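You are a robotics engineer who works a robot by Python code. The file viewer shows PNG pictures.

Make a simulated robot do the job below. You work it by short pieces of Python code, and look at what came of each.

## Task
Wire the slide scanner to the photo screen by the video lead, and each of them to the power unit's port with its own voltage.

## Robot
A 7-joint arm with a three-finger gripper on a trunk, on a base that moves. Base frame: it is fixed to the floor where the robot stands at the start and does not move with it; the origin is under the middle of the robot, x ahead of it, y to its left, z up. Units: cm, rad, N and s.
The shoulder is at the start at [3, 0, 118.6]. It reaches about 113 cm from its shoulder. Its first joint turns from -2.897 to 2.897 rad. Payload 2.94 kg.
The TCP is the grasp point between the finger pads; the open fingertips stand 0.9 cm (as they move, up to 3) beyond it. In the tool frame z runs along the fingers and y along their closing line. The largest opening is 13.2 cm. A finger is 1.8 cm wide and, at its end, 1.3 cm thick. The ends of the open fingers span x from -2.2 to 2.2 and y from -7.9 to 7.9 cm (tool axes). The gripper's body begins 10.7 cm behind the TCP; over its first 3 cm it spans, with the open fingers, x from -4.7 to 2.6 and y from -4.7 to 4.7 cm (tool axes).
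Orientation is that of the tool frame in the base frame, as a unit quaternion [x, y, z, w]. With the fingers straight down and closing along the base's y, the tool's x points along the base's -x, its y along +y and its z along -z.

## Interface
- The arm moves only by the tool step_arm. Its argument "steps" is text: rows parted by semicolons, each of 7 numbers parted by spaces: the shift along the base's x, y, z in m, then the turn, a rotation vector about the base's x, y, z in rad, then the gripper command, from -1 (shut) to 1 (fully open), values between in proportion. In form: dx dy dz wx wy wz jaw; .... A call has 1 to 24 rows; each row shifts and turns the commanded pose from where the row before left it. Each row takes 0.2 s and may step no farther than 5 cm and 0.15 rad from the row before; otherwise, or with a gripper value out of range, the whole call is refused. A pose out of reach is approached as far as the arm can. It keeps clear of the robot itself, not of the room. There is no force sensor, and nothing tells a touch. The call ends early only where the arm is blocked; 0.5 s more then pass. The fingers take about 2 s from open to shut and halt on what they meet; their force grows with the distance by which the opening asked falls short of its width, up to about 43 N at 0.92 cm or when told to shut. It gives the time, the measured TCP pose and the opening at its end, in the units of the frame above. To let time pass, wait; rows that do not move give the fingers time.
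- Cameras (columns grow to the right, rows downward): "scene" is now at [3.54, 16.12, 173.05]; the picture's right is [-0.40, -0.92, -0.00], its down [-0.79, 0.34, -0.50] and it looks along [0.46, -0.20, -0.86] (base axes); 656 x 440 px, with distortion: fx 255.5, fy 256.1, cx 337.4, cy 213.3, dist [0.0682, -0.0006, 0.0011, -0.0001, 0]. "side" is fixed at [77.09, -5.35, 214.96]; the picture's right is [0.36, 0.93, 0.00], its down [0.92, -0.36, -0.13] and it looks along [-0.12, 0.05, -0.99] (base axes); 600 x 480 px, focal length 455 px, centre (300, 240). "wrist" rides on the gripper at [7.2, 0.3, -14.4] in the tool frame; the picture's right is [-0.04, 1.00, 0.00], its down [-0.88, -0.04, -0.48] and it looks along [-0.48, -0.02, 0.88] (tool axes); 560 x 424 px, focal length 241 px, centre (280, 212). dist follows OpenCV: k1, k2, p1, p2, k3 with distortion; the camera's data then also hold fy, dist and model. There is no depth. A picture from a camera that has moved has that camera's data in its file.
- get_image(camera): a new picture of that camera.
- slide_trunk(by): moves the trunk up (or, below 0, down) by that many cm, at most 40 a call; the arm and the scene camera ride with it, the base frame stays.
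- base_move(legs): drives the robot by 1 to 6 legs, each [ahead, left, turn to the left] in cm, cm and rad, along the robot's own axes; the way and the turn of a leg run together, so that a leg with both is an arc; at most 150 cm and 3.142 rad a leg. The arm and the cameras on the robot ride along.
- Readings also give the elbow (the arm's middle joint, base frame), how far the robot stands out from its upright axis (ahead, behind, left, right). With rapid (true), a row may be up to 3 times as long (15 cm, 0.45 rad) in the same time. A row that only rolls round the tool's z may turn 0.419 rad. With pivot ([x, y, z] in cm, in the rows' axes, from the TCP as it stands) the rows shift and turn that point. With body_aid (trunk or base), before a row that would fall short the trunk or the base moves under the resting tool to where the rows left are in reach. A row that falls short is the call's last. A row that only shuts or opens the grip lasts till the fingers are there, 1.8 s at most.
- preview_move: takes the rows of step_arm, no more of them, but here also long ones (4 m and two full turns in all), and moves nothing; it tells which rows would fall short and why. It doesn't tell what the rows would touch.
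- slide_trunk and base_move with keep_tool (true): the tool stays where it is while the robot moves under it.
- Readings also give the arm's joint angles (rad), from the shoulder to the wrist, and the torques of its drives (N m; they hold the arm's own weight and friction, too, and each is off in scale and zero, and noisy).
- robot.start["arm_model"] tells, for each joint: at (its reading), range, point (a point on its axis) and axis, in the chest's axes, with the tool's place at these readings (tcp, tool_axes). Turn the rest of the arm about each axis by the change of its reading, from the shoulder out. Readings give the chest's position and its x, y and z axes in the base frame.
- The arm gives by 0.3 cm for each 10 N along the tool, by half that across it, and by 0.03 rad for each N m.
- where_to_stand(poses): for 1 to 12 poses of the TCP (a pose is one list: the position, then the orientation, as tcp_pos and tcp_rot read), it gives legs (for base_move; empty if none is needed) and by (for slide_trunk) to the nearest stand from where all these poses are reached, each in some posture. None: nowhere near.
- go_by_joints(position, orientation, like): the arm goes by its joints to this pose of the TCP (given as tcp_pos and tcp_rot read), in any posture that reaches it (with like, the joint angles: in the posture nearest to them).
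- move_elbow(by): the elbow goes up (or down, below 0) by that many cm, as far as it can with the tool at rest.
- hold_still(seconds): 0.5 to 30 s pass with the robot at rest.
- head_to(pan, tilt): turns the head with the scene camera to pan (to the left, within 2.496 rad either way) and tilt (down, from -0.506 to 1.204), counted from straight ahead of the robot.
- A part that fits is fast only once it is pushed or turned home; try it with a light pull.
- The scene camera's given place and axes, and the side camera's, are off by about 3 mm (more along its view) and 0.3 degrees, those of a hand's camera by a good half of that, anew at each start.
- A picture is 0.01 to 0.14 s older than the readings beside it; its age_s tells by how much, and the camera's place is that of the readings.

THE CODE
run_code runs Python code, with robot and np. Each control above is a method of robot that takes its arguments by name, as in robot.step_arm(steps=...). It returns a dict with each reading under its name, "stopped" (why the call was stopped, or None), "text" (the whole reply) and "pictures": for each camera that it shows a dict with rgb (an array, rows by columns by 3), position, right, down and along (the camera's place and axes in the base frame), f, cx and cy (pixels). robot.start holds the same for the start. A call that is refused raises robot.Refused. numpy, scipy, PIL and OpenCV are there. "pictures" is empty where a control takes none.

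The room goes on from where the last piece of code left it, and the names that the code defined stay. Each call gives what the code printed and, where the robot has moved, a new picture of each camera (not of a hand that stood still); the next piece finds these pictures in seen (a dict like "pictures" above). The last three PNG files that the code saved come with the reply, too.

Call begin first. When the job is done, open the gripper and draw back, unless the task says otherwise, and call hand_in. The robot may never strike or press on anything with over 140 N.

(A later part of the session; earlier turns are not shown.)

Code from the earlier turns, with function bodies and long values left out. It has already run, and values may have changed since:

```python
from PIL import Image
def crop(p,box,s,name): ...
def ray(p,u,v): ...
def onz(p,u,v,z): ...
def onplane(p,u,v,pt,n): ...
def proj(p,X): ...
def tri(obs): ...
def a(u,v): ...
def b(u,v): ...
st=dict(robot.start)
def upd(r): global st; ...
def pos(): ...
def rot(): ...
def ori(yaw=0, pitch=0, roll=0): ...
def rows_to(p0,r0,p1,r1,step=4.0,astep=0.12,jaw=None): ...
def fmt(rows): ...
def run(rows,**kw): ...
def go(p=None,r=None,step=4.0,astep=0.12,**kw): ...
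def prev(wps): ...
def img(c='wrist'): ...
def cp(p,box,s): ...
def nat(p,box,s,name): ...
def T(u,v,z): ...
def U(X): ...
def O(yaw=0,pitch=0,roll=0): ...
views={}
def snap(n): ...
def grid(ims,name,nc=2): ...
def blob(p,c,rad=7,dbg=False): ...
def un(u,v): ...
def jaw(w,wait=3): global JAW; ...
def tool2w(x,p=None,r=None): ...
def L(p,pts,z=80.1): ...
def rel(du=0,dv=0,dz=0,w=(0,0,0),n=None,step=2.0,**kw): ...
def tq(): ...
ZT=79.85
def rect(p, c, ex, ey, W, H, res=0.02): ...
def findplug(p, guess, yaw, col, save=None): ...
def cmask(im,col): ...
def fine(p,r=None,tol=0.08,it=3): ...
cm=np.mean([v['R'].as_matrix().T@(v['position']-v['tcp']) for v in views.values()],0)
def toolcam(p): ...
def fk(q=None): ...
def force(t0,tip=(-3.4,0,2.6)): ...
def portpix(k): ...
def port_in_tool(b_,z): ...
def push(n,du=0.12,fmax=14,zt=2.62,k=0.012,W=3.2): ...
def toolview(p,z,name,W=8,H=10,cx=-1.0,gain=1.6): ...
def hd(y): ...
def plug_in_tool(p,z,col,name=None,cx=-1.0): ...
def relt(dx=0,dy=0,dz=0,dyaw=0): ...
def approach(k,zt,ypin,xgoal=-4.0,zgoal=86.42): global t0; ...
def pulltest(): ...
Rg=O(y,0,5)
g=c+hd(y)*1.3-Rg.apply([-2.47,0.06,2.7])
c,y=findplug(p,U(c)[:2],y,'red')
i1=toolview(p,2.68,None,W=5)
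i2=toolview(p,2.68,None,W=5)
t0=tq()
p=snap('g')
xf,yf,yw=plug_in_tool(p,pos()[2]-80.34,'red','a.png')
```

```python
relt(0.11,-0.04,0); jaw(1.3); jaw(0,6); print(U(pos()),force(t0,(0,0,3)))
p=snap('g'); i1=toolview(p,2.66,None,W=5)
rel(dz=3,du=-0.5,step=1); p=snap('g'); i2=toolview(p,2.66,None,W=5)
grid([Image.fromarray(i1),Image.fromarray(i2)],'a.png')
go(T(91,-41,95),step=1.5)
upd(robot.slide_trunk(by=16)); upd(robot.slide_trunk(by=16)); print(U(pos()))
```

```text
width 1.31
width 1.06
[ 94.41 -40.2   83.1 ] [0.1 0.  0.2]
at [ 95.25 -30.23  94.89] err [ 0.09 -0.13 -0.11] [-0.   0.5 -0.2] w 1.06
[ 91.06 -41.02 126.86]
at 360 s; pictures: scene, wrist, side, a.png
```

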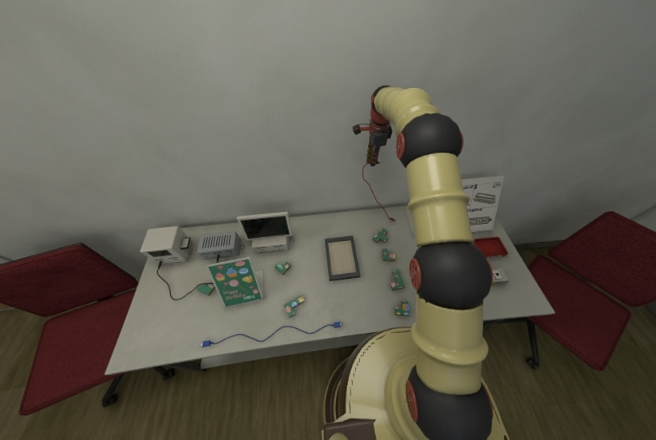

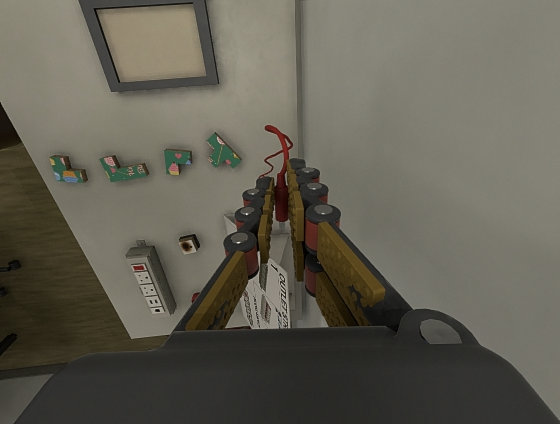

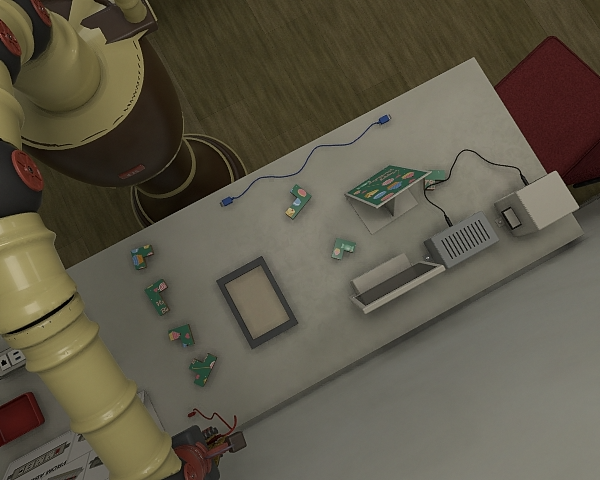

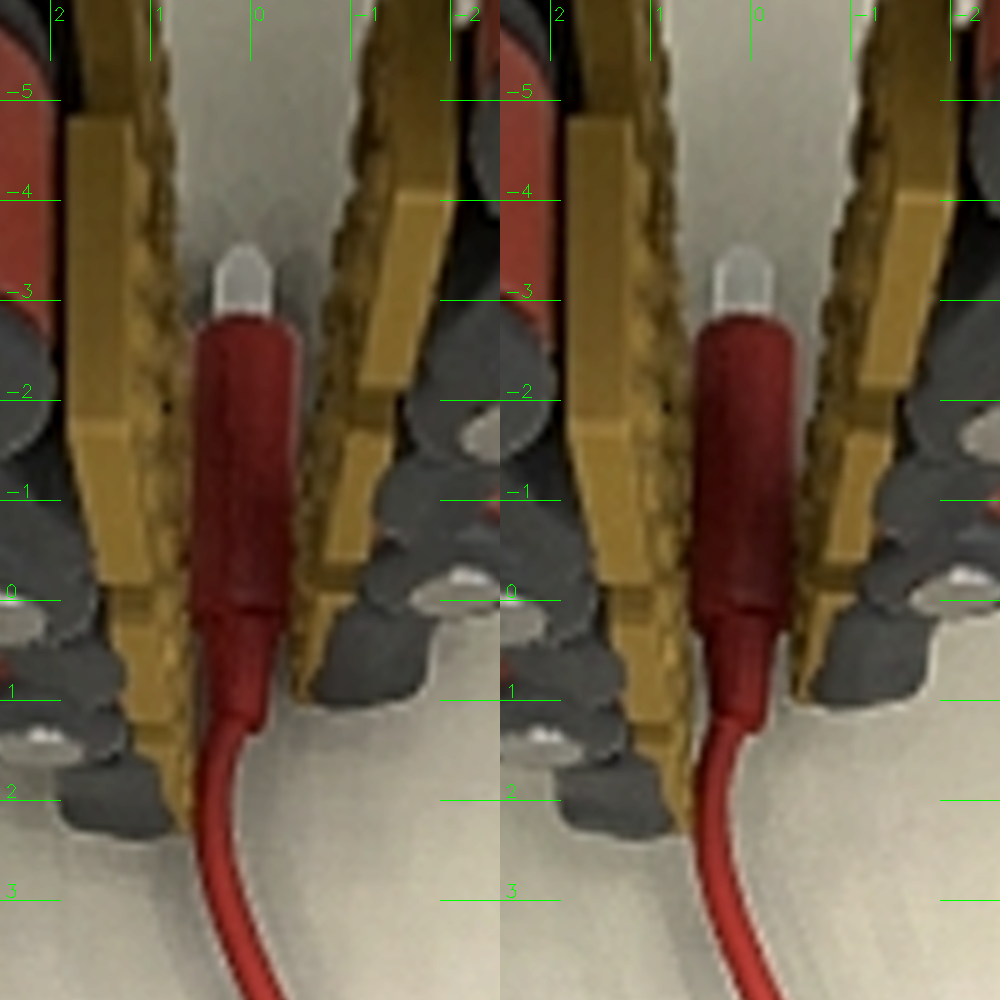

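```python
go(T(89,-46,140),step=1.5)
go(T(60,-36,141),O(0,0),step=1.5,astep=0.06)
r=upd(robot.base_move(legs=[[-4,28,0]],keep_tool=True)); rp=st['robot x, y, heading']; print(U([rp[0],rp[1],0]),U(pos()),r['stopped'])
go(T(51,-32,140),O(80,0),step=1.5,astep=0.06)
upd(robot.hold_still(seconds=3)); upd(robot.head_to(pan=-0.4,tilt=1.0));
```

```text
at [ 93.61 -35.5  140.17] err [-0.15 -0.2   0.17] [0. 0. 0.] w 1.06
at [ 64.04 -28.63 140.73] err [ 0.25  0.12 -0.27] [ 0.3  0.2 -0.3] w 1.06
[ 5.03 -8.34  0.  ] [ 60.28 -36.23 140.84] None
at [ 54.48 -25.52 140.31] err [0.09 0.31 0.31] [ 0.3 -0.  -0.3] w 1.06
at 389 s; pictures: scene, wrist, side
```

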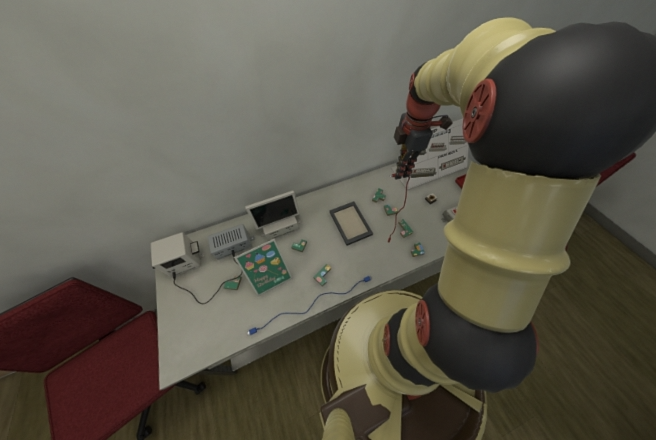

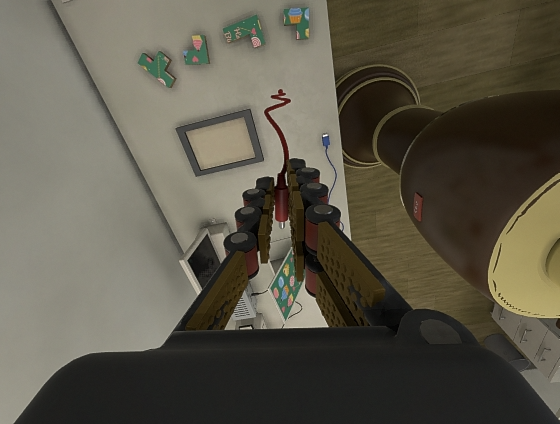

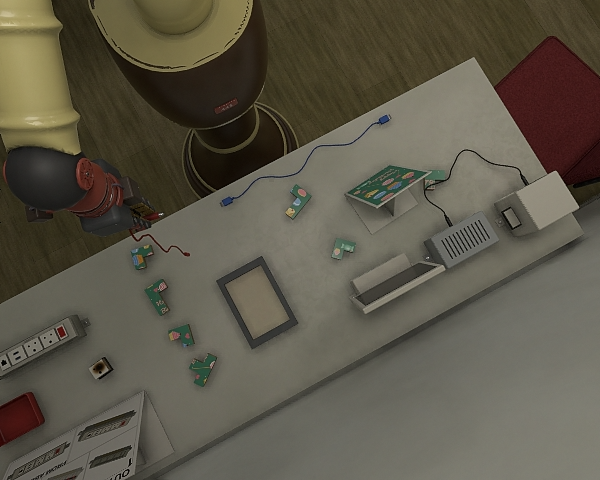

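```python
X,e=tri([(seen['scene'],388,242),(seen['side'],189,255)]);print(U(X),e)
off=U(X)-U(pos()); z0=ZT-off[2]; print(off,z0)
upd(robot.slide_trunk(by=-6,keep_tool=True))
go(T(50-off[0],-37-off[1],z0+0.5),step=1.2); upd(robot.hold_still(seconds=1.5))
go(T(51.5,-27,z0-2),step=0.8)
go(T(53,-18,z0-8),O(72,0),step=1.0)
upd(robot.slide_trunk(by=-12,keep_tool=True))
go(T(56,-9,114),O(55,0),step=1.0,astep=0.05)
```

```text
[ 50.65 -36.41  87.32] [[-0.3, 0.1], [-0.6, 0.1]]
[ -0.5   -4.7  -52.97] 132.82
at [ 53.98 -26.26 133.16] err [ 0.06 -0.07 -0.16] [0.1 0.1 0. ] w 1.06
at [ 54.17 -20.72 130.91] err [-0.13  0.09  0.09] [-0.1 -0.1 -0. ] w 1.06
at [ 54.75 -11.62 124.69] err [ 0.01  0.07 -0.13] [0.2 0.1 0.6] w 1.06
at [ 56.57  -2.44 114.07] err [-0.1  -0.04  0.07] [-0.  -0.4 -0.4] w 1.06
at 408 s; pictures: scene, wrist, side
```

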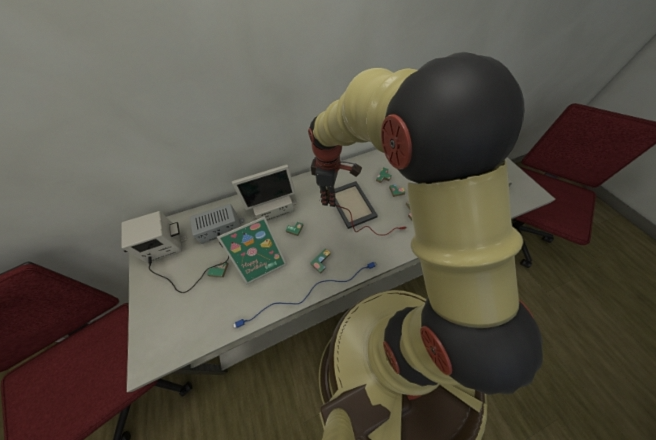

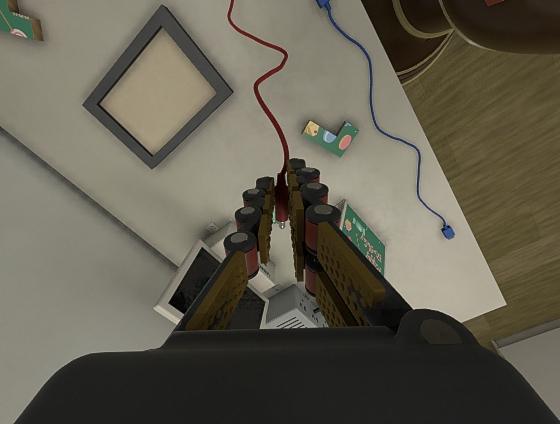

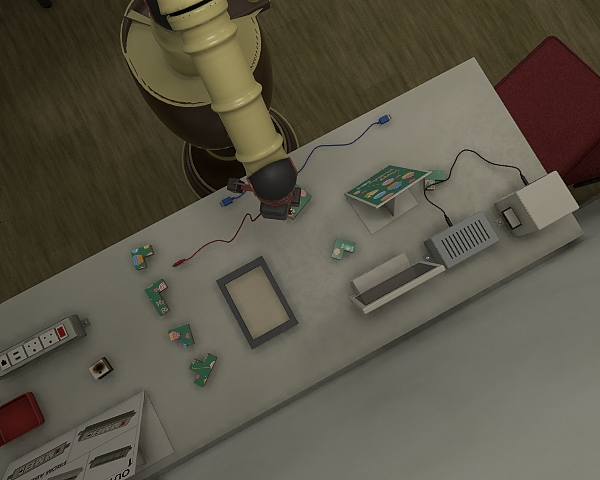

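```python
upd(robot.slide_trunk(by=-8,keep_tool=True))
go(T(62,-1,103),O(35,0),step=1.0,astep=0.05)
go(T(69,4,93),O(10,0),step=1.0,astep=0.05)
go(T(72.8,5.07,86.6),O(0,0),step=1.0,astep=0.05); fine(T(72.9,5.07,86.58),O(0,0))
p,b_=portpix('c12'); print(b_,port_in_tool(b_,2.72)); toolview(p,2.72,'a.png');
```

```text
at [ 61.56   6.14 102.9 ] err [-0.13 -0.1  -0.1 ] [-0.2  0.2  0.2] w 1.06
at [68.   12.01 92.85] err [-0.06 -0.01 -0.15] [ 0.3 -0.3 -0.1] w 1.06
at [71.86 13.62 86.68] err [0.15 0.09 0.08] [-0.5 -0.   0.2] w 1.06
fine [72.81  5.16 86.58] [-0.09  0.09  0.  ] [ 0.  -0.1 -0.3]
[282.44383302 242.45113852  31.93939394] [-5.01  0.03]
at 422 s; pictures: scene, wrist, side, a.png
```

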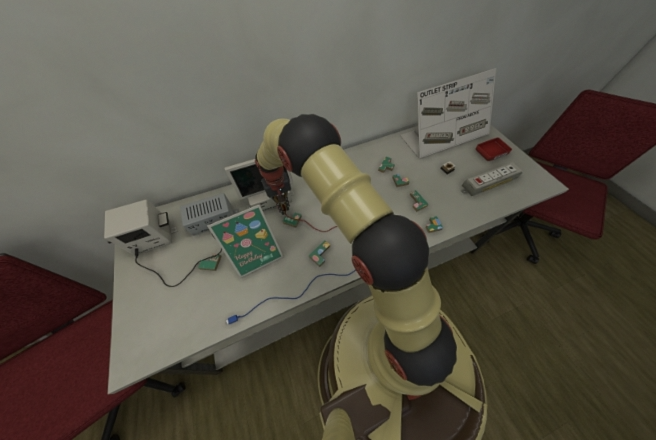

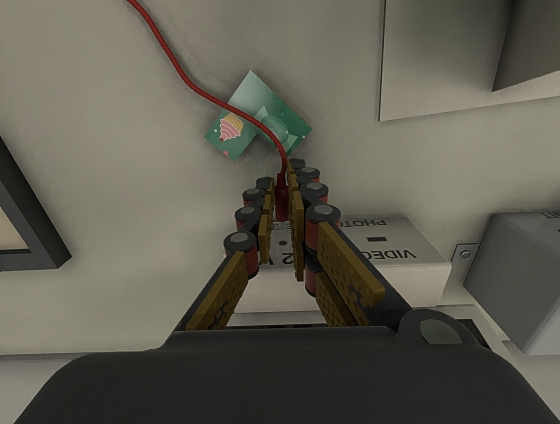

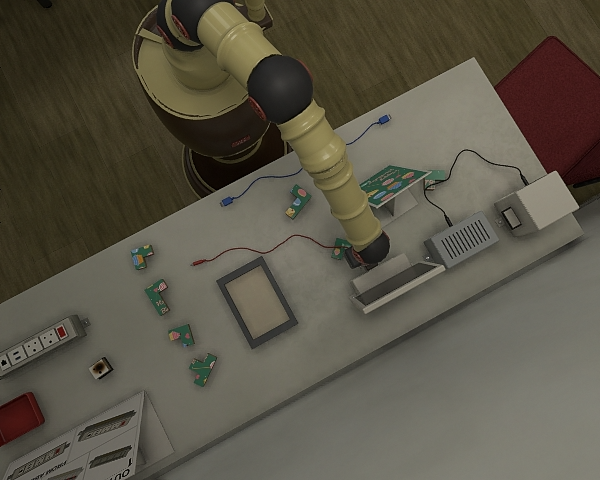

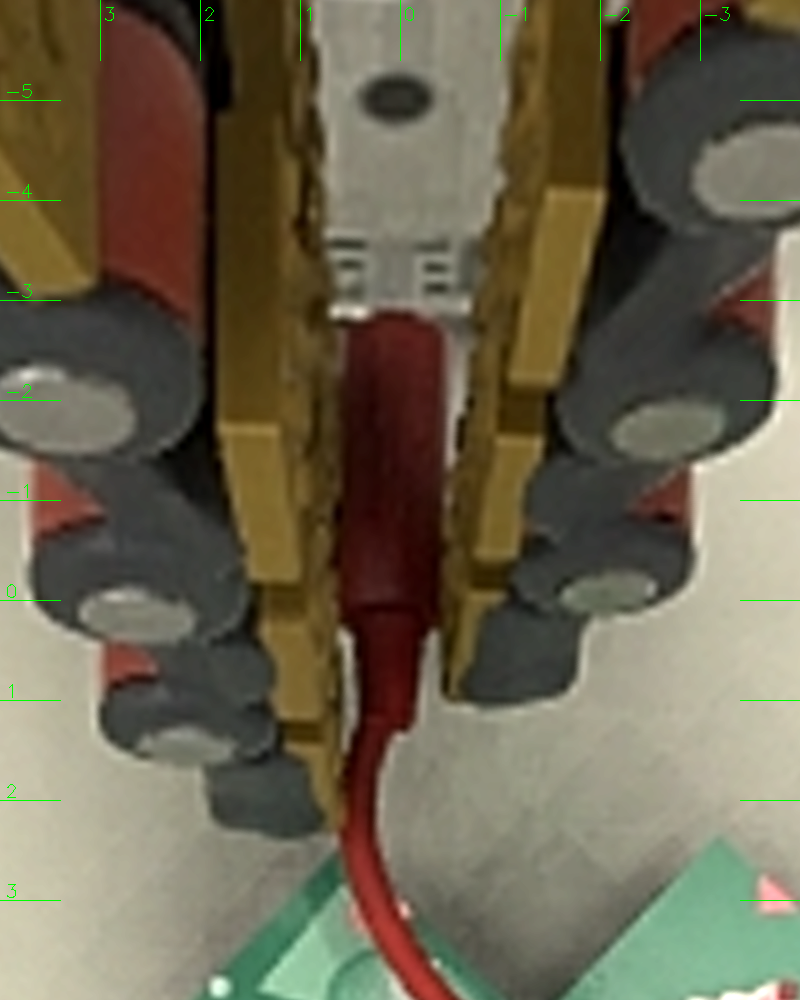

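```python
p=approach('c12',2.72,0.06,xgoal=-4.1,zgoal=86.56)
push(12,du=0.13,fmax=8,zt=2.72)
```

```text
[72.81  5.16 86.58] port in tool -5.02 0.03 z 86.58
[73.38  5.14 86.57] port in tool -4.63 0.03 z 86.59
[73.63  5.13 86.57] port in tool -4.38 0.12 z 86.57
[73.95  5.16 86.48] port in tool -4.1 0.11 z 86.53
[73.93  5.12 86.55] port in tool -4.09 -0.03 z 86.58
[74.04  5.13 86.54] port in tool -4.04 0.09 z 86.55
0 [73.99  5.11 86.49] [ 0.  -0.1  0.5] 1.06
1 [74.17  5.08 86.62] [-0.3 -0.  -0.1] 1.06
2 [74.38  5.08 86.66] [ 0.2  0.9 -0.5] 1.06
3 [74.43  5.07 86.67] [ 0.3  0.3 -0.8] 1.06
4 [74.6   5.14 86.47] [ 2.6  0.3 -0.7] 1.06
5 [74.66  5.09 86.59] [3.1 0.4 0.4] 1.06
6 [74.73  5.25 86.47] [ 4.5 -0.8 -0.3] 1.06
7 [74.66  5.07 86.53] [ 5.6 -1.6 -0.8] 1.06
8 [74.69  5.08 86.53] [ 6.4 -1.9 -1.1] 1.06
9 [74.91  5.06 86.55] [ 8.2 -0.9 -2.1] 1.06
at 436 s; pictures: scene, wrist, side, a.png
```

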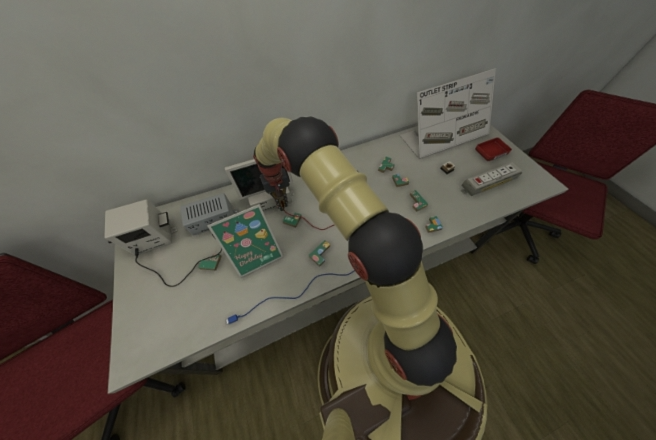

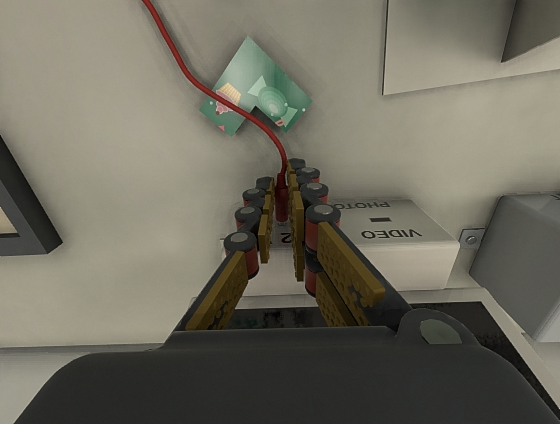

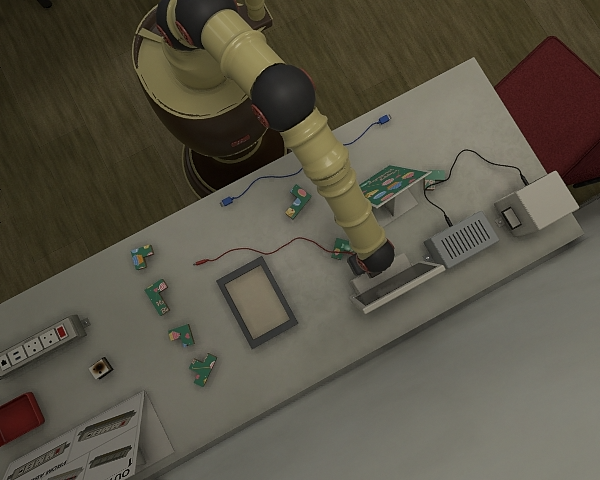

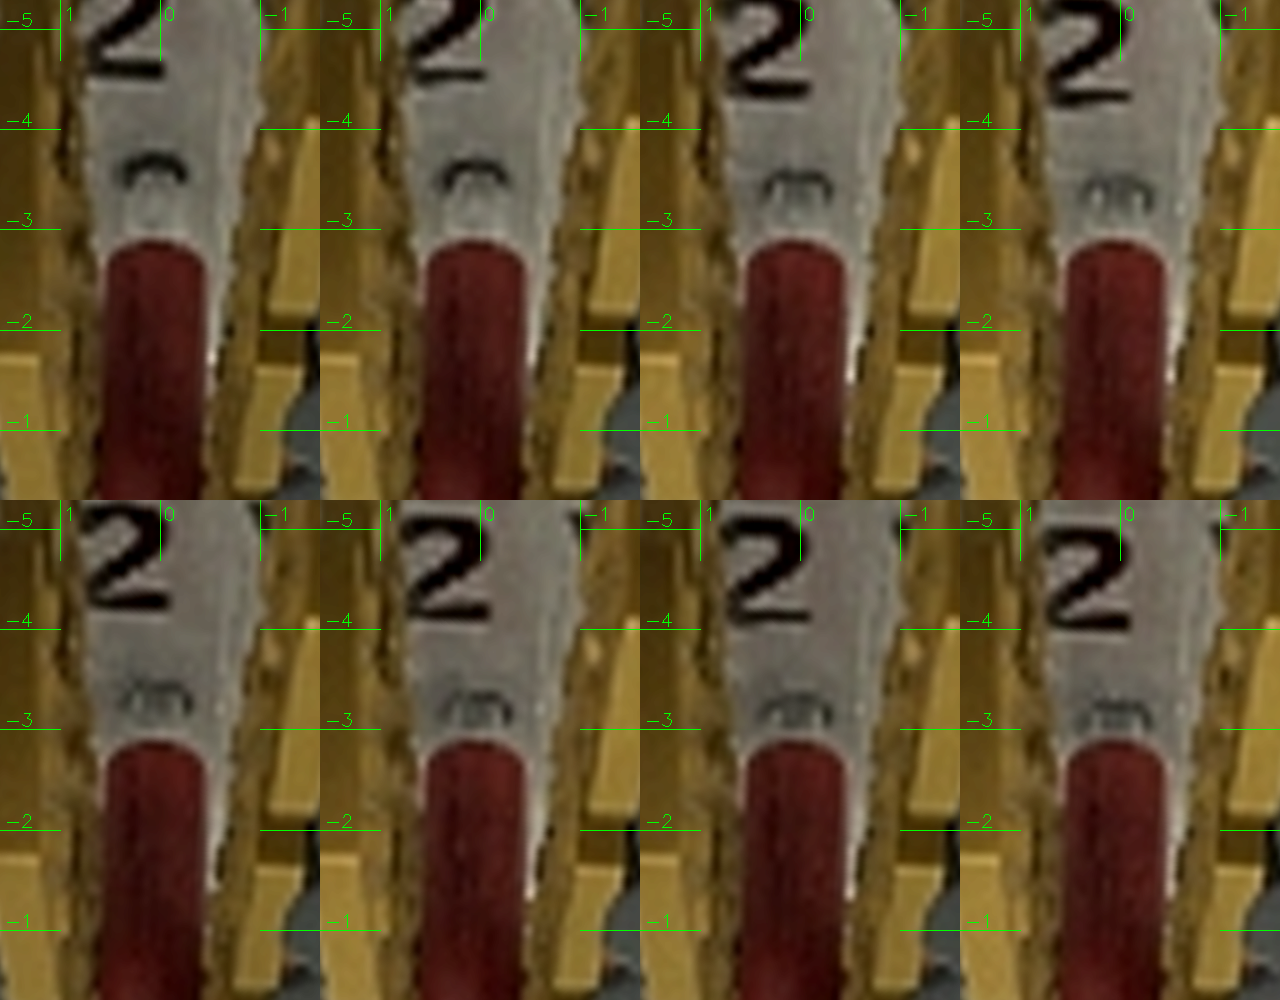

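```python
push(10,du=0.12,fmax=15,zt=2.72)
if U(pos())[0]>75.15: pulltest()
```

```text
0 [74.94  5.07 86.55] [ 9.3  0.9 -2.6] 1.06
1 [74.98  5.05 86.61] [11.4  1.2 -3.1] 1.06
2 [74.99  5.05 86.61] [11.4  1.1 -1.2] 1.06
3 [75.47  5.09 86.57] [ 9.1 -0.6  0.3] 1.06
4 [75.52  5.09 86.57] [10.7  0.6 -0.4] 1.06
5 [75.52  5.09 86.57] [11.3  0.7  0.7] 1.06
6 [75.52  5.09 86.58] [13.5 -0.6 -0.2] 1.06
7 [75.43  5.13 86.57] [15.7 -1.1 -1.6] 1.06
pull [75.44  5.12 86.57] [14.7 -0.2 -1.4]
pull [75.43  5.12 86.57] [14.   0.4 -3.5]
pull [75.42  5.13 86.56] [11.  -0.3 -1.7]
pull [75.42  5.12 86.55] [ 8.4 -0.  -0.9]
pull [75.41  5.13 86.55] [ 5.5  1.1 -0. ]
pull [75.41  5.13 86.54] [2.1 0.8 3. ]
pull [75.4   5.13 86.54] [0.9 1.1 3.1]
pull [75.39  5.13 86.53] [-2.9  2.4  5.7]
rest [75.39  5.14 86.53] [-1.9  2.4  4.7]
at 443 s; pictures: scene, wrist, side, a.png
```

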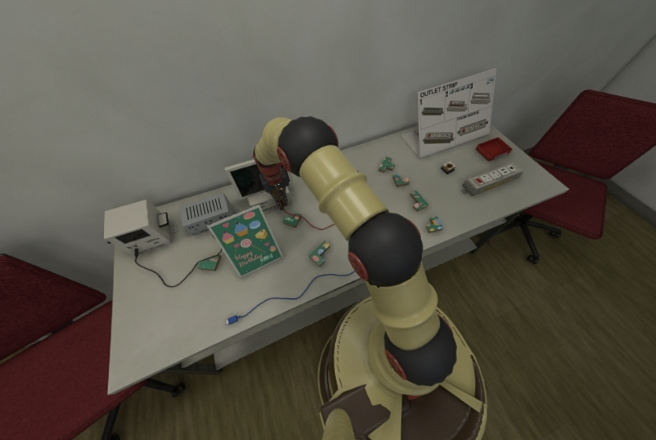

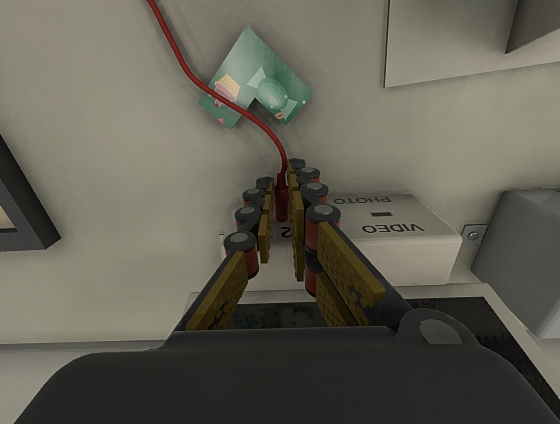

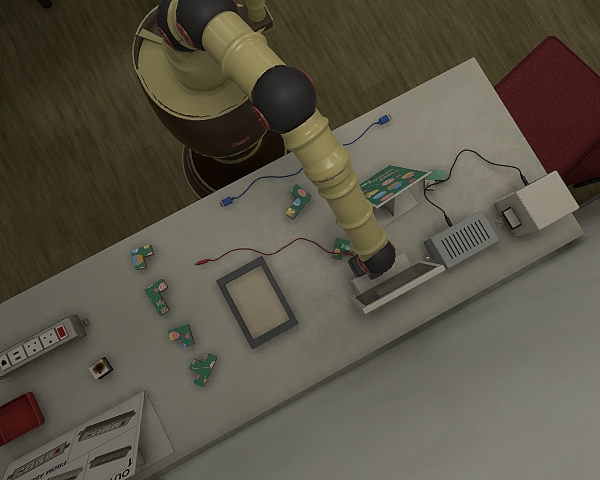

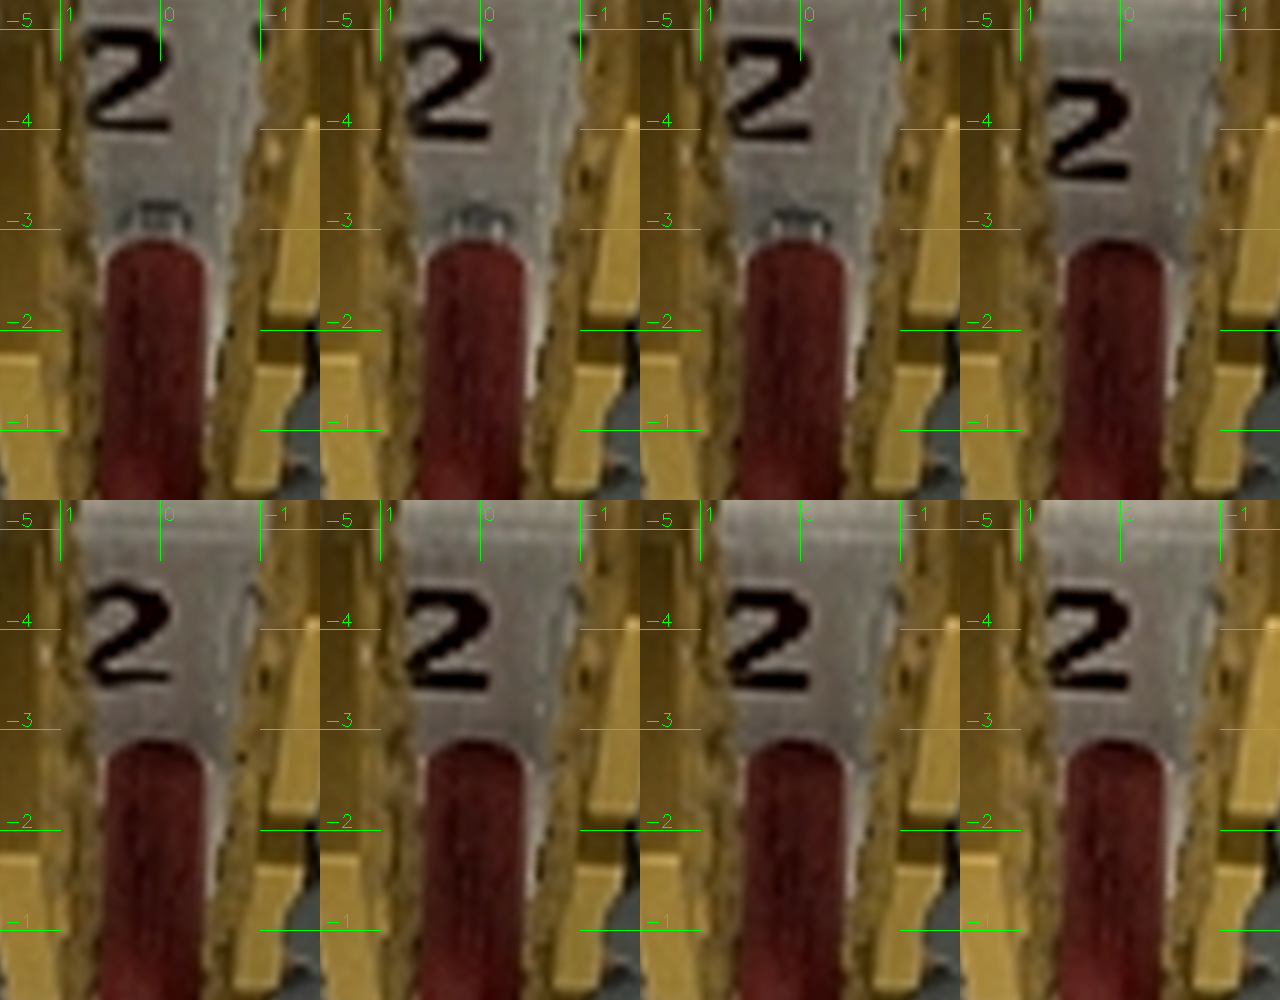

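```python
rel(du=0.1,dz=-0.05); print(force(t0))
jaw(3.6,4); rel(du=-0.5,dz=0.3); rel(dz=4,du=-0.7)
go(T(72,3,108),O(0,0),step=3); snap('chk')
go(T(56,-25,108),O(-45,0))
r=upd(robot.base_move(legs=[[-1,22,0]],keep_tool=True)); rp=st['robot x, y, heading']; print(U([rp[0],rp[1],0]),U(pos()),r['stopped'])
upd(robot.slide_trunk(by=128-st['chest position'][2],keep_tool=True))
d=img('side'); g0=U(onz(d,202,262,80.35)); print(g0)
jaw(4.0)
go(T(g0[0],g0[1]+1,91),O(-90,0)); p=snap('g')
c,y=findplug(p,g0[:2],-90,'red','a.png')
```

```text
[1.  1.4 2. ]
width 3.63
at [ 71.13  11.49 107.91] err [-0.03  0.11 -0.09] [0.1 0.  0.3] w 3.63
at [ 58.43 -18.55 108.11] err [-0.1  -0.25  0.11] [-0.1  0.  -0.1] w 3.63
[ 4.25 14.29  0.  ] [ 55.92 -24.48 108.14] None
[ 53.02 -34.98  80.35]
width 3.97
at [ 56.57 -27.47  91.06] err [-0.05  0.09  0.06] [0.2 0.  0.1] w 3.97
plug centre [ 52.56 -34.8   80.35] yaw -99.9 len -1.74..1.67 wid 1.10
at 462 s; pictures: scene, wrist, side, a.png
```

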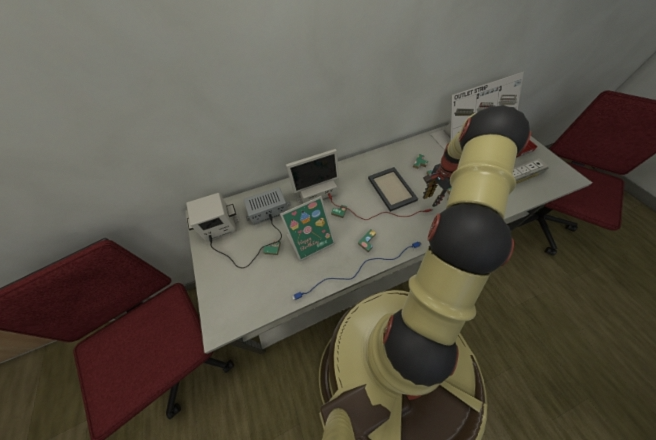

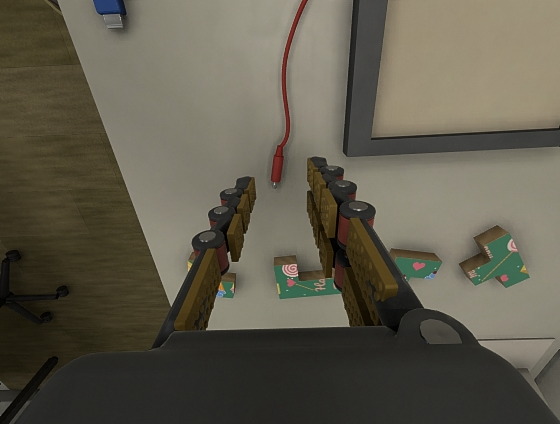

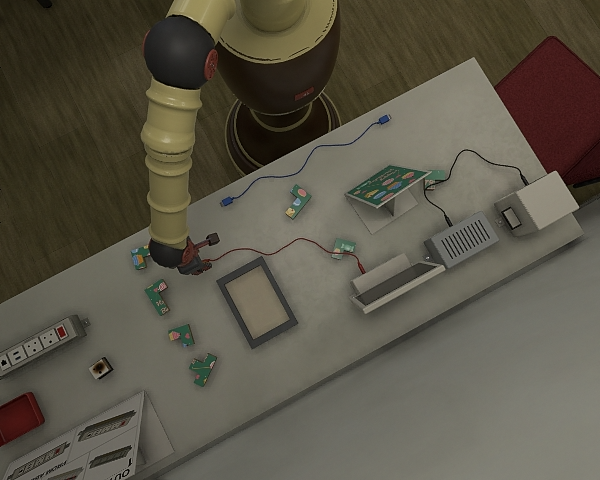

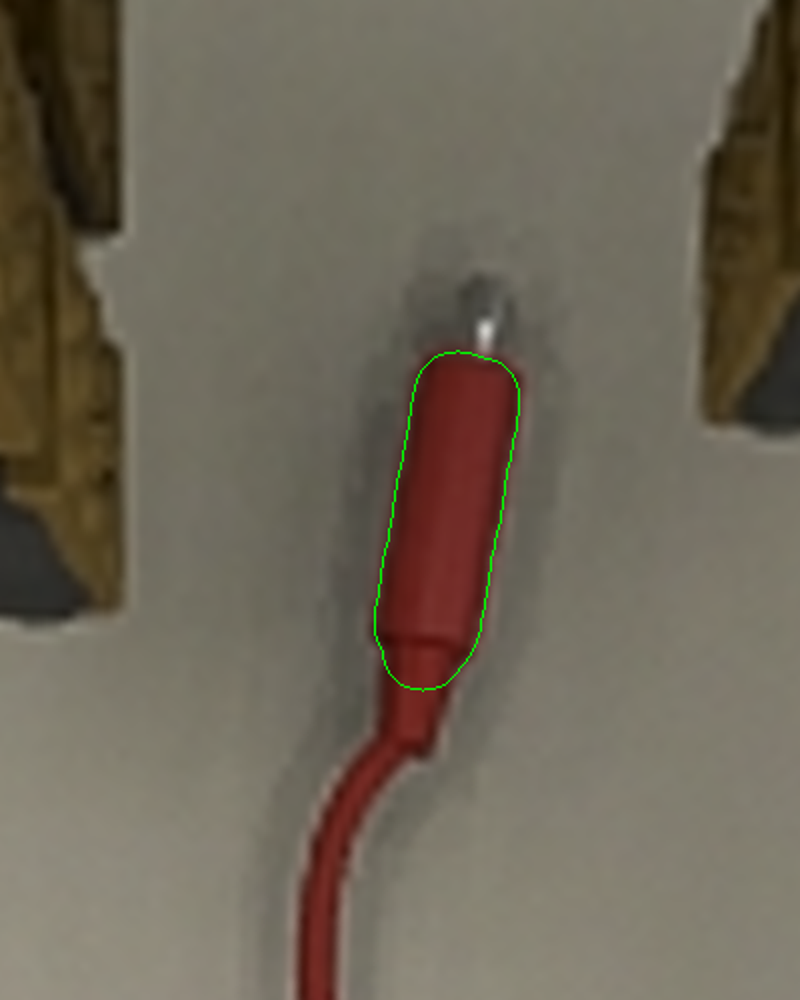

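```python
def zest(p): return (pos()[2]+p['position'][2]-rot().apply(cm)[2])/2
def settle_on(col,xgoal=-2.76,zgoal=82.99,zp=80.34,name='a.png'):
    for i in range(5):
        p=snap('g'); z=zest(p); xf,yf,yw=plug_in_tool(p,z-zp,col,name); print(U(pos()),round(z,2))
        if abs(xf-xgoal)<0.08 and abs(yf-0.06)<0.12 and abs(yw)<1.2 and abs(z-zgoal)<0.07: break
        relt((xf-xgoal)*0.8,(yf-0.06-2.5*np.radians(yw))*0.8,(zgoal-z)*0.8,yw*0.8 if abs(yw)>0.8 else 0)
    return z
Rg=O(y,0); g=c+hd(y)*1.4-Rg.apply([-2.47,0.06,2.65])
jaw(2.6); go(g+[0,0,3],Rg,step=1.5); go(g+[0,0,0.4],Rg,step=1)
z=settle_on('red')
```

```text
width 2.6
at [ 56.24 -27.22  85.97] err [-0.02  0.14 -0.03] [-0.2 -0.2 -0. ] w 2.6
at [ 56.3  -27.46  83.52] err [ 0.04 -0.1   0.12] [-0.2 -0.2  0.1] w 2.6
front sil x -3.06 y 0.25  yaw(left+) -0.8 width 1.06
[ 52.71 -33.84  83.52] 83.44
front sil x -2.66 y 0.06  yaw(left+) -0.1 width 1.04
[ 52.79 -34.02  83.  ] 83.01
front sil x -2.72 y 0.10  yaw(left+) 0.0 width 1.06
[ 52.72 -34.03  83.08] 83.06
at 467 s; pictures: scene, wrist, side, a.png
```

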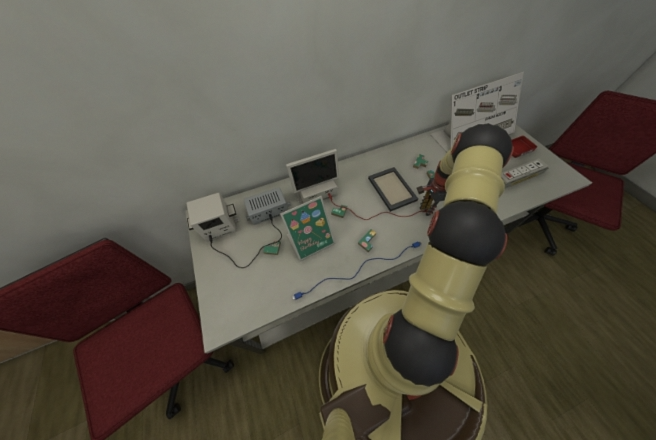

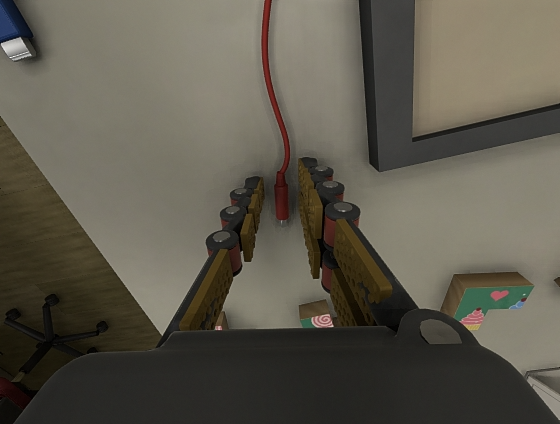

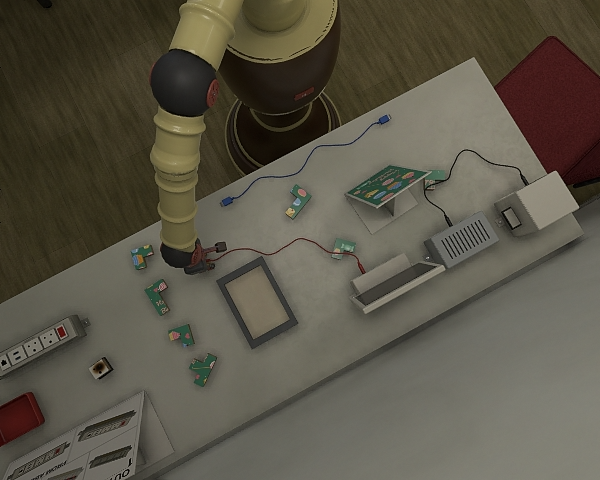

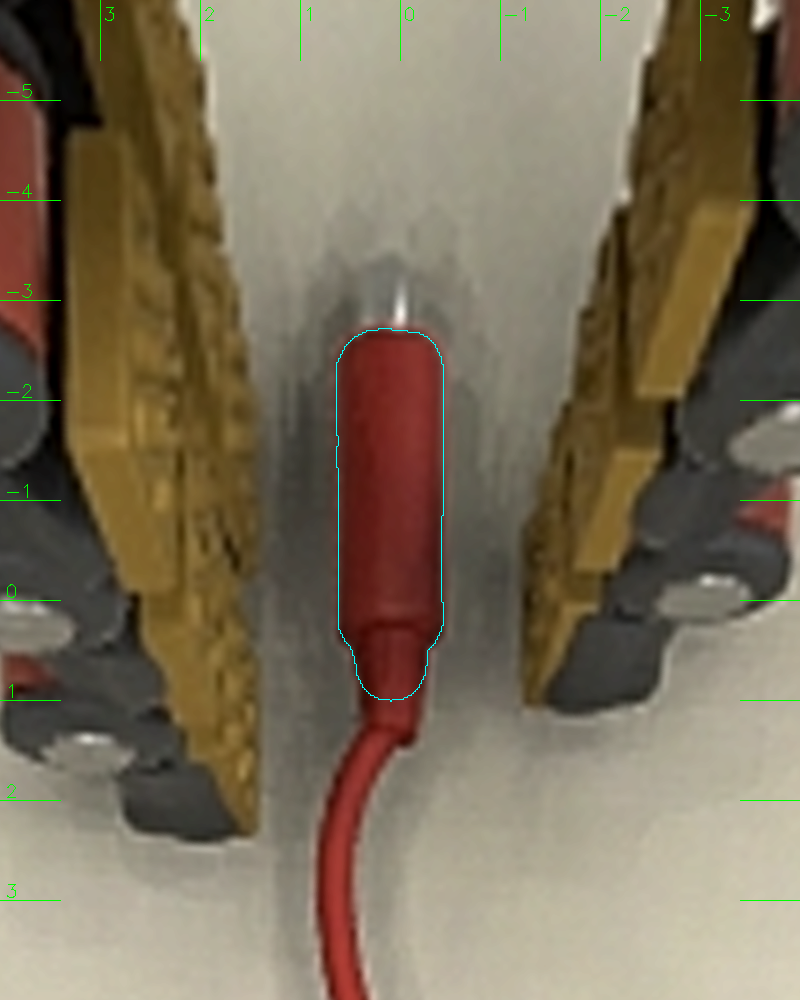

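```python
relt(0.04,0,-0.07); jaw(1.3); jaw(0,6); p=snap('g'); zg=zest(p); print(U(pos()),zg)
i1=toolview(p,zg-80.34,None,W=5)
rel(dz=3,dv=0.7,du=0.3,step=1); p=snap('g'); i2=toolview(p,zg-80.34,None,W=5)
grid([Image.fromarray(i1),Image.fromarray(i2)],'a.png')
go(T(57,-26,101),step=1.5)
go(T(66,-13,117),O(-80,0),step=1.5)
go(T(77,0,125),O(-30,0),step=1.5,astep=0.07)
go(T(80,8,126),O(0,0),step=1.5,astep=0.07)
upd(robot.head_to(pan=0.0,tilt=0.9));
```

```text
width 1.25
width 1.07
[ 52.8  -33.92  83.  ] 83.0009062011974
at [ 59.55 -19.22 100.81] err [-0.09 -0.05 -0.19] [0. 0. 0.] w 1.07
at [ 67.29  -5.26 116.97] err [ 0.22 -0.05 -0.03] [ 0.1  0.3 -0.2] w 1.07
at [ 76.41   8.87 124.98] err [-0.06 -0.11 -0.02] [-0.  -0.1  0.1] w 1.07
at [ 78.43  17.57 126.01] err [-0.09  0.29  0.01] [ 0.2 -0.2 -0.4] w 1.07
at 487 s; pictures: scene, wrist, side, a.png
```

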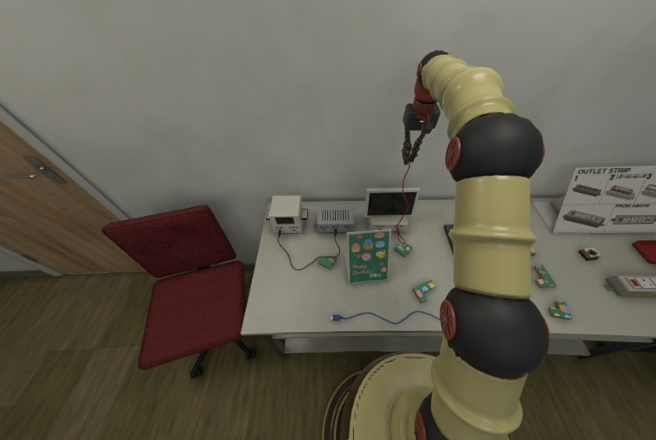

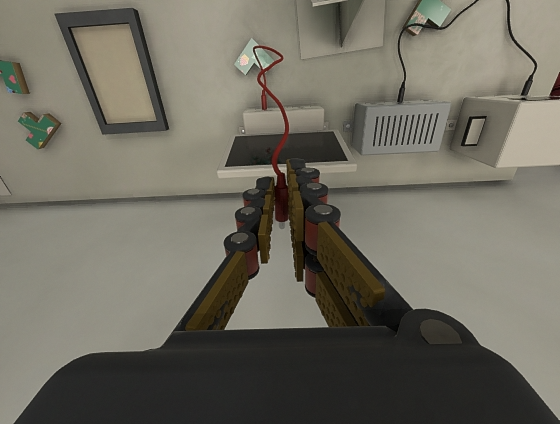

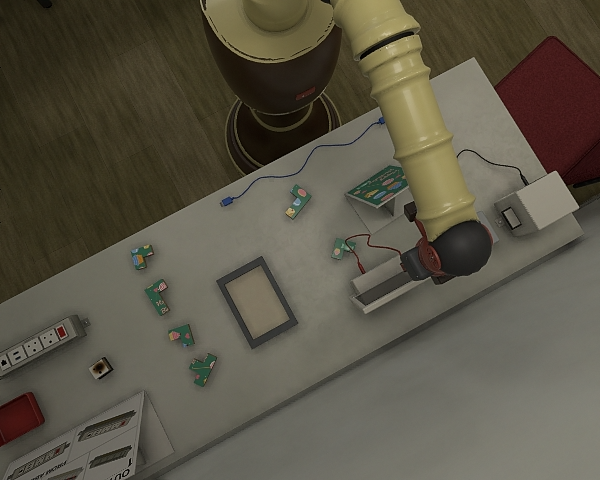

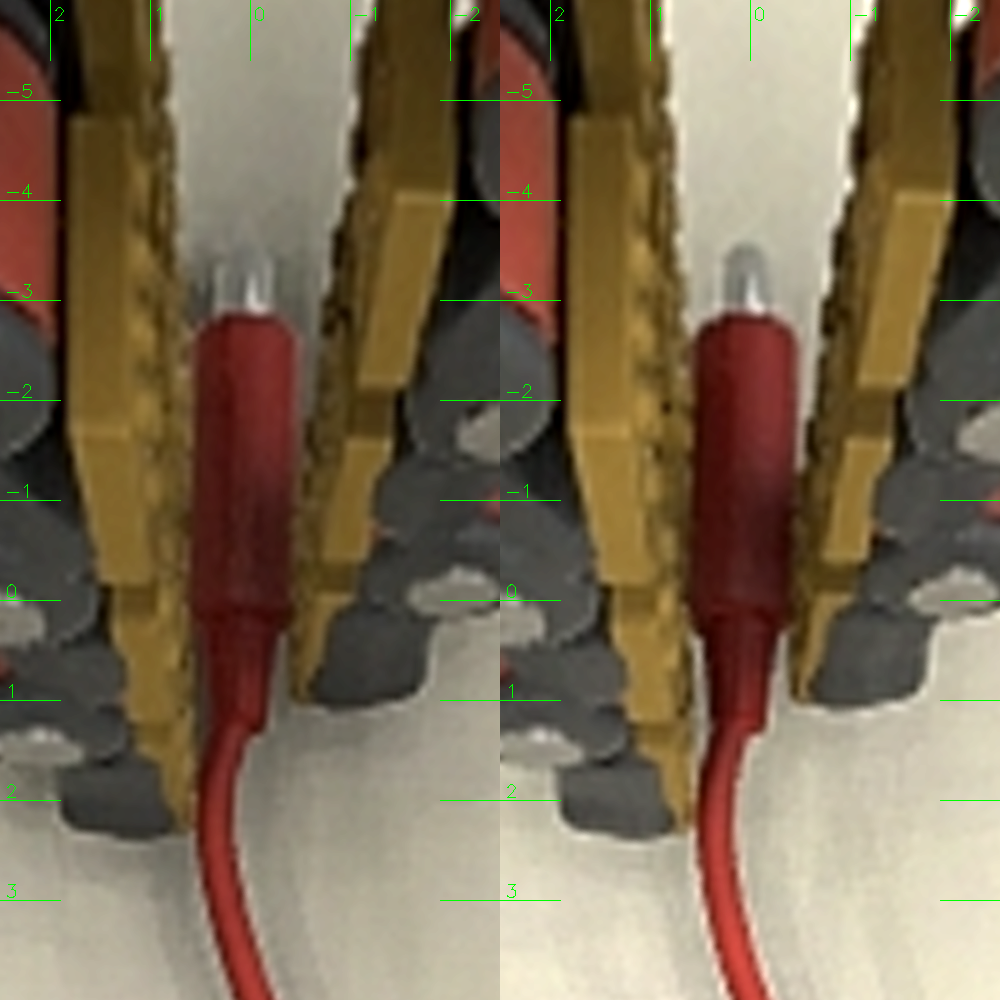

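```python
ims=[]
for w in [(80,24,121),(77,36,110),(74,40,99)]:
    go(T(*w),O(0,0),step=1.3); ims.append(Image.fromarray(img()['rgb']))
grid(ims,'a.png')
go(T(73.2,39.8,92),O(0,0),step=1.0)
```

```text
at [ 76.73  33.11 120.99] err [ 0.08 -0.06 -0.01] [0.  0.  0.3] w 1.07
at [ 72.31  45.01 109.92] err [ 0.04  0.27 -0.08] [-0.1 -0.   0.3] w 1.07
at [68.85 48.27 98.82] err [ 0.02 -0.09 -0.18] [-0.2  0.1 -0.3] w 1.07
at [68.18 47.86 92.33] err [ 0.12 -0.21  0.33] [ 0.4 -0.2  0.2] w 1.07
at 497 s; pictures: scene, wrist, side, a.png
```

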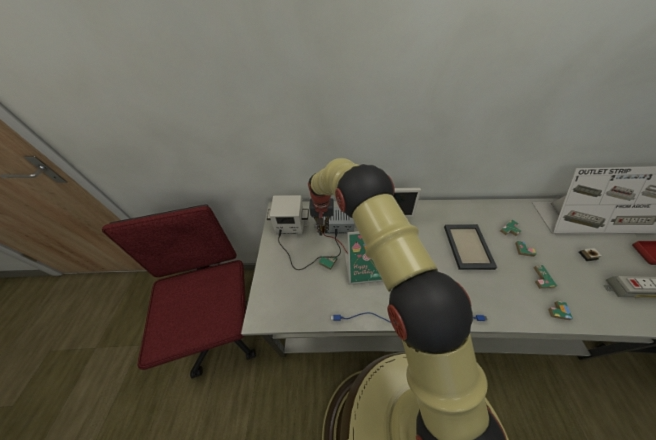

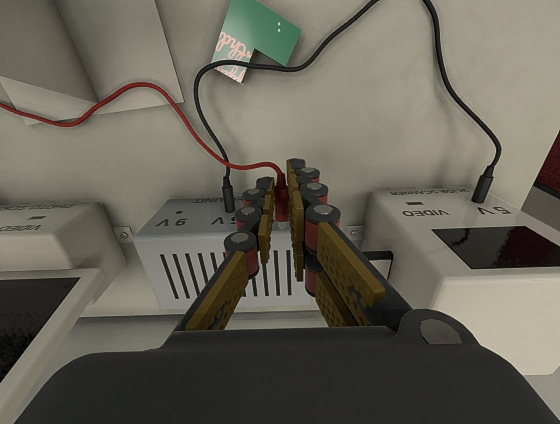

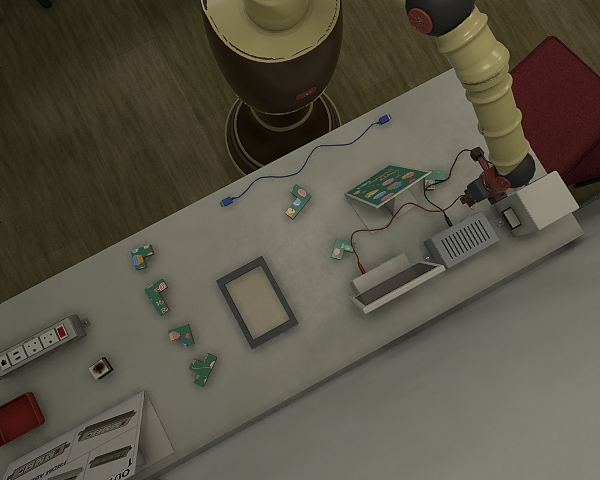

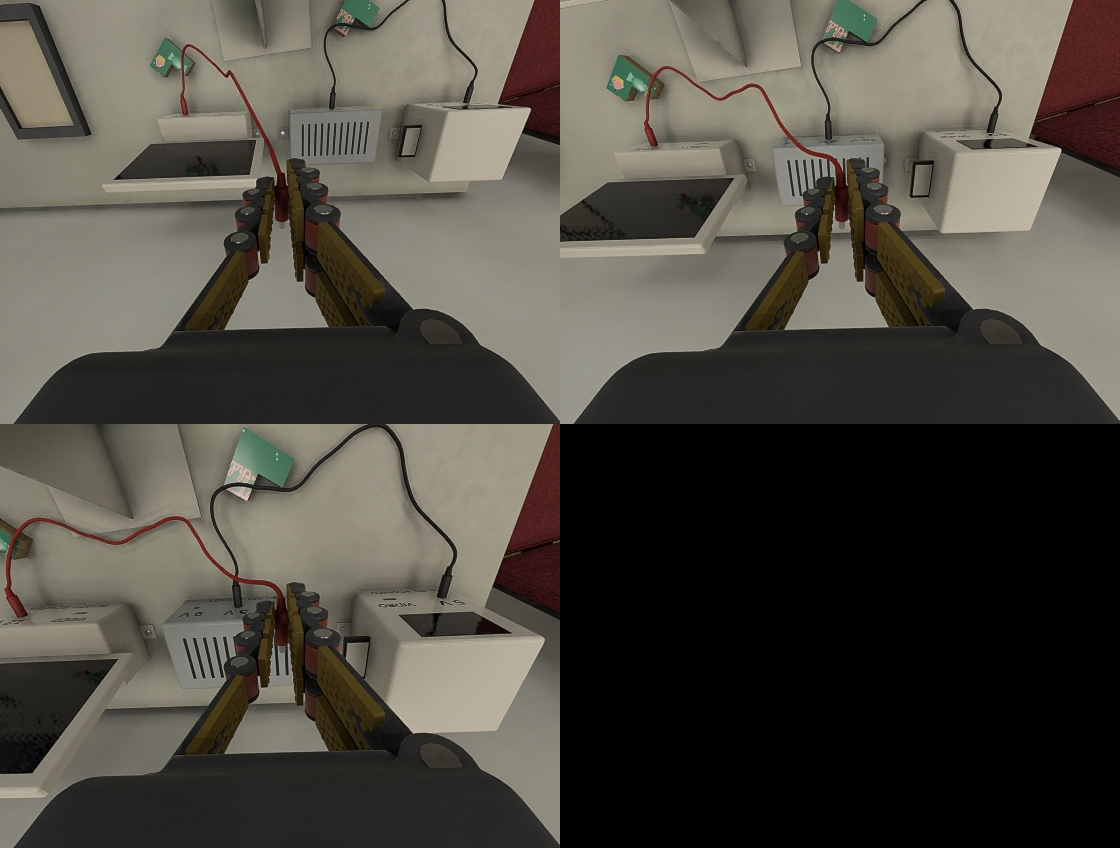

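```python
go(T(73,39.7,86.55),O(0,0),step=1.0); fine(T(73,39.7,86.5),O(0,0))
p=approach('p12',2.66,0.05,xgoal=-4.05,zgoal=86.5)
toolview(p,2.66,'b.png')
push(12,du=0.13,fmax=7,zt=2.66)
```

```text
at [67.84 48.02 86.43] err [-0.03  0.07 -0.12] [0.  0.  0.1] w 1.07
fine [72.98 39.78 86.43] [-0.02  0.08 -0.07] [0.  0.  0.1]
[72.98 39.78 86.43] port in tool -5.06 -0.19 z 86.46
[73.25 39.61 86.41] port in tool -4.65 -0.0 z 86.42
[73.6  39.63 86.46] port in tool -4.36 0.01 z 86.46
[73.86 39.65 86.55] port in tool -4.01 0.02 z 86.53
0 [74.06 39.56 86.6 ] [-0.2  0.3 -0. ] 1.07
1 [74.1  39.6  86.53] [-0.6 -0.6  0.8] 1.07
2 [74.26 39.54 86.57] [-0.1 -0.  -0.5] 1.07
3 [74.65 39.48 86.54] [-0.2 -0.1  0.5] 1.07
4 [74.61 39.73 86.57] [ 0.4 -0.6  1.7] 1.07
5 [74.63 39.5  86.45] [ 1.4 -0.5  1.7] 1.07
6 [74.71 39.63 86.39] [ 3.2 -0.3 -0.3] 1.07
7 [74.76 39.63 86.4 ] [ 4.7 -0.6 -1. ] 1.07
8 [74.76 39.64 86.42] [ 5.  -0.8 -1.5] 1.07
9 [74.91 39.62 86.44] [ 6.8 -0.4 -0.2] 1.07
10 [74.96 39.61 86.45] [ 8.4 -0.3 -1. ] 1.07
at 507 s; pictures: scene, wrist, side, b.png, a.png
```

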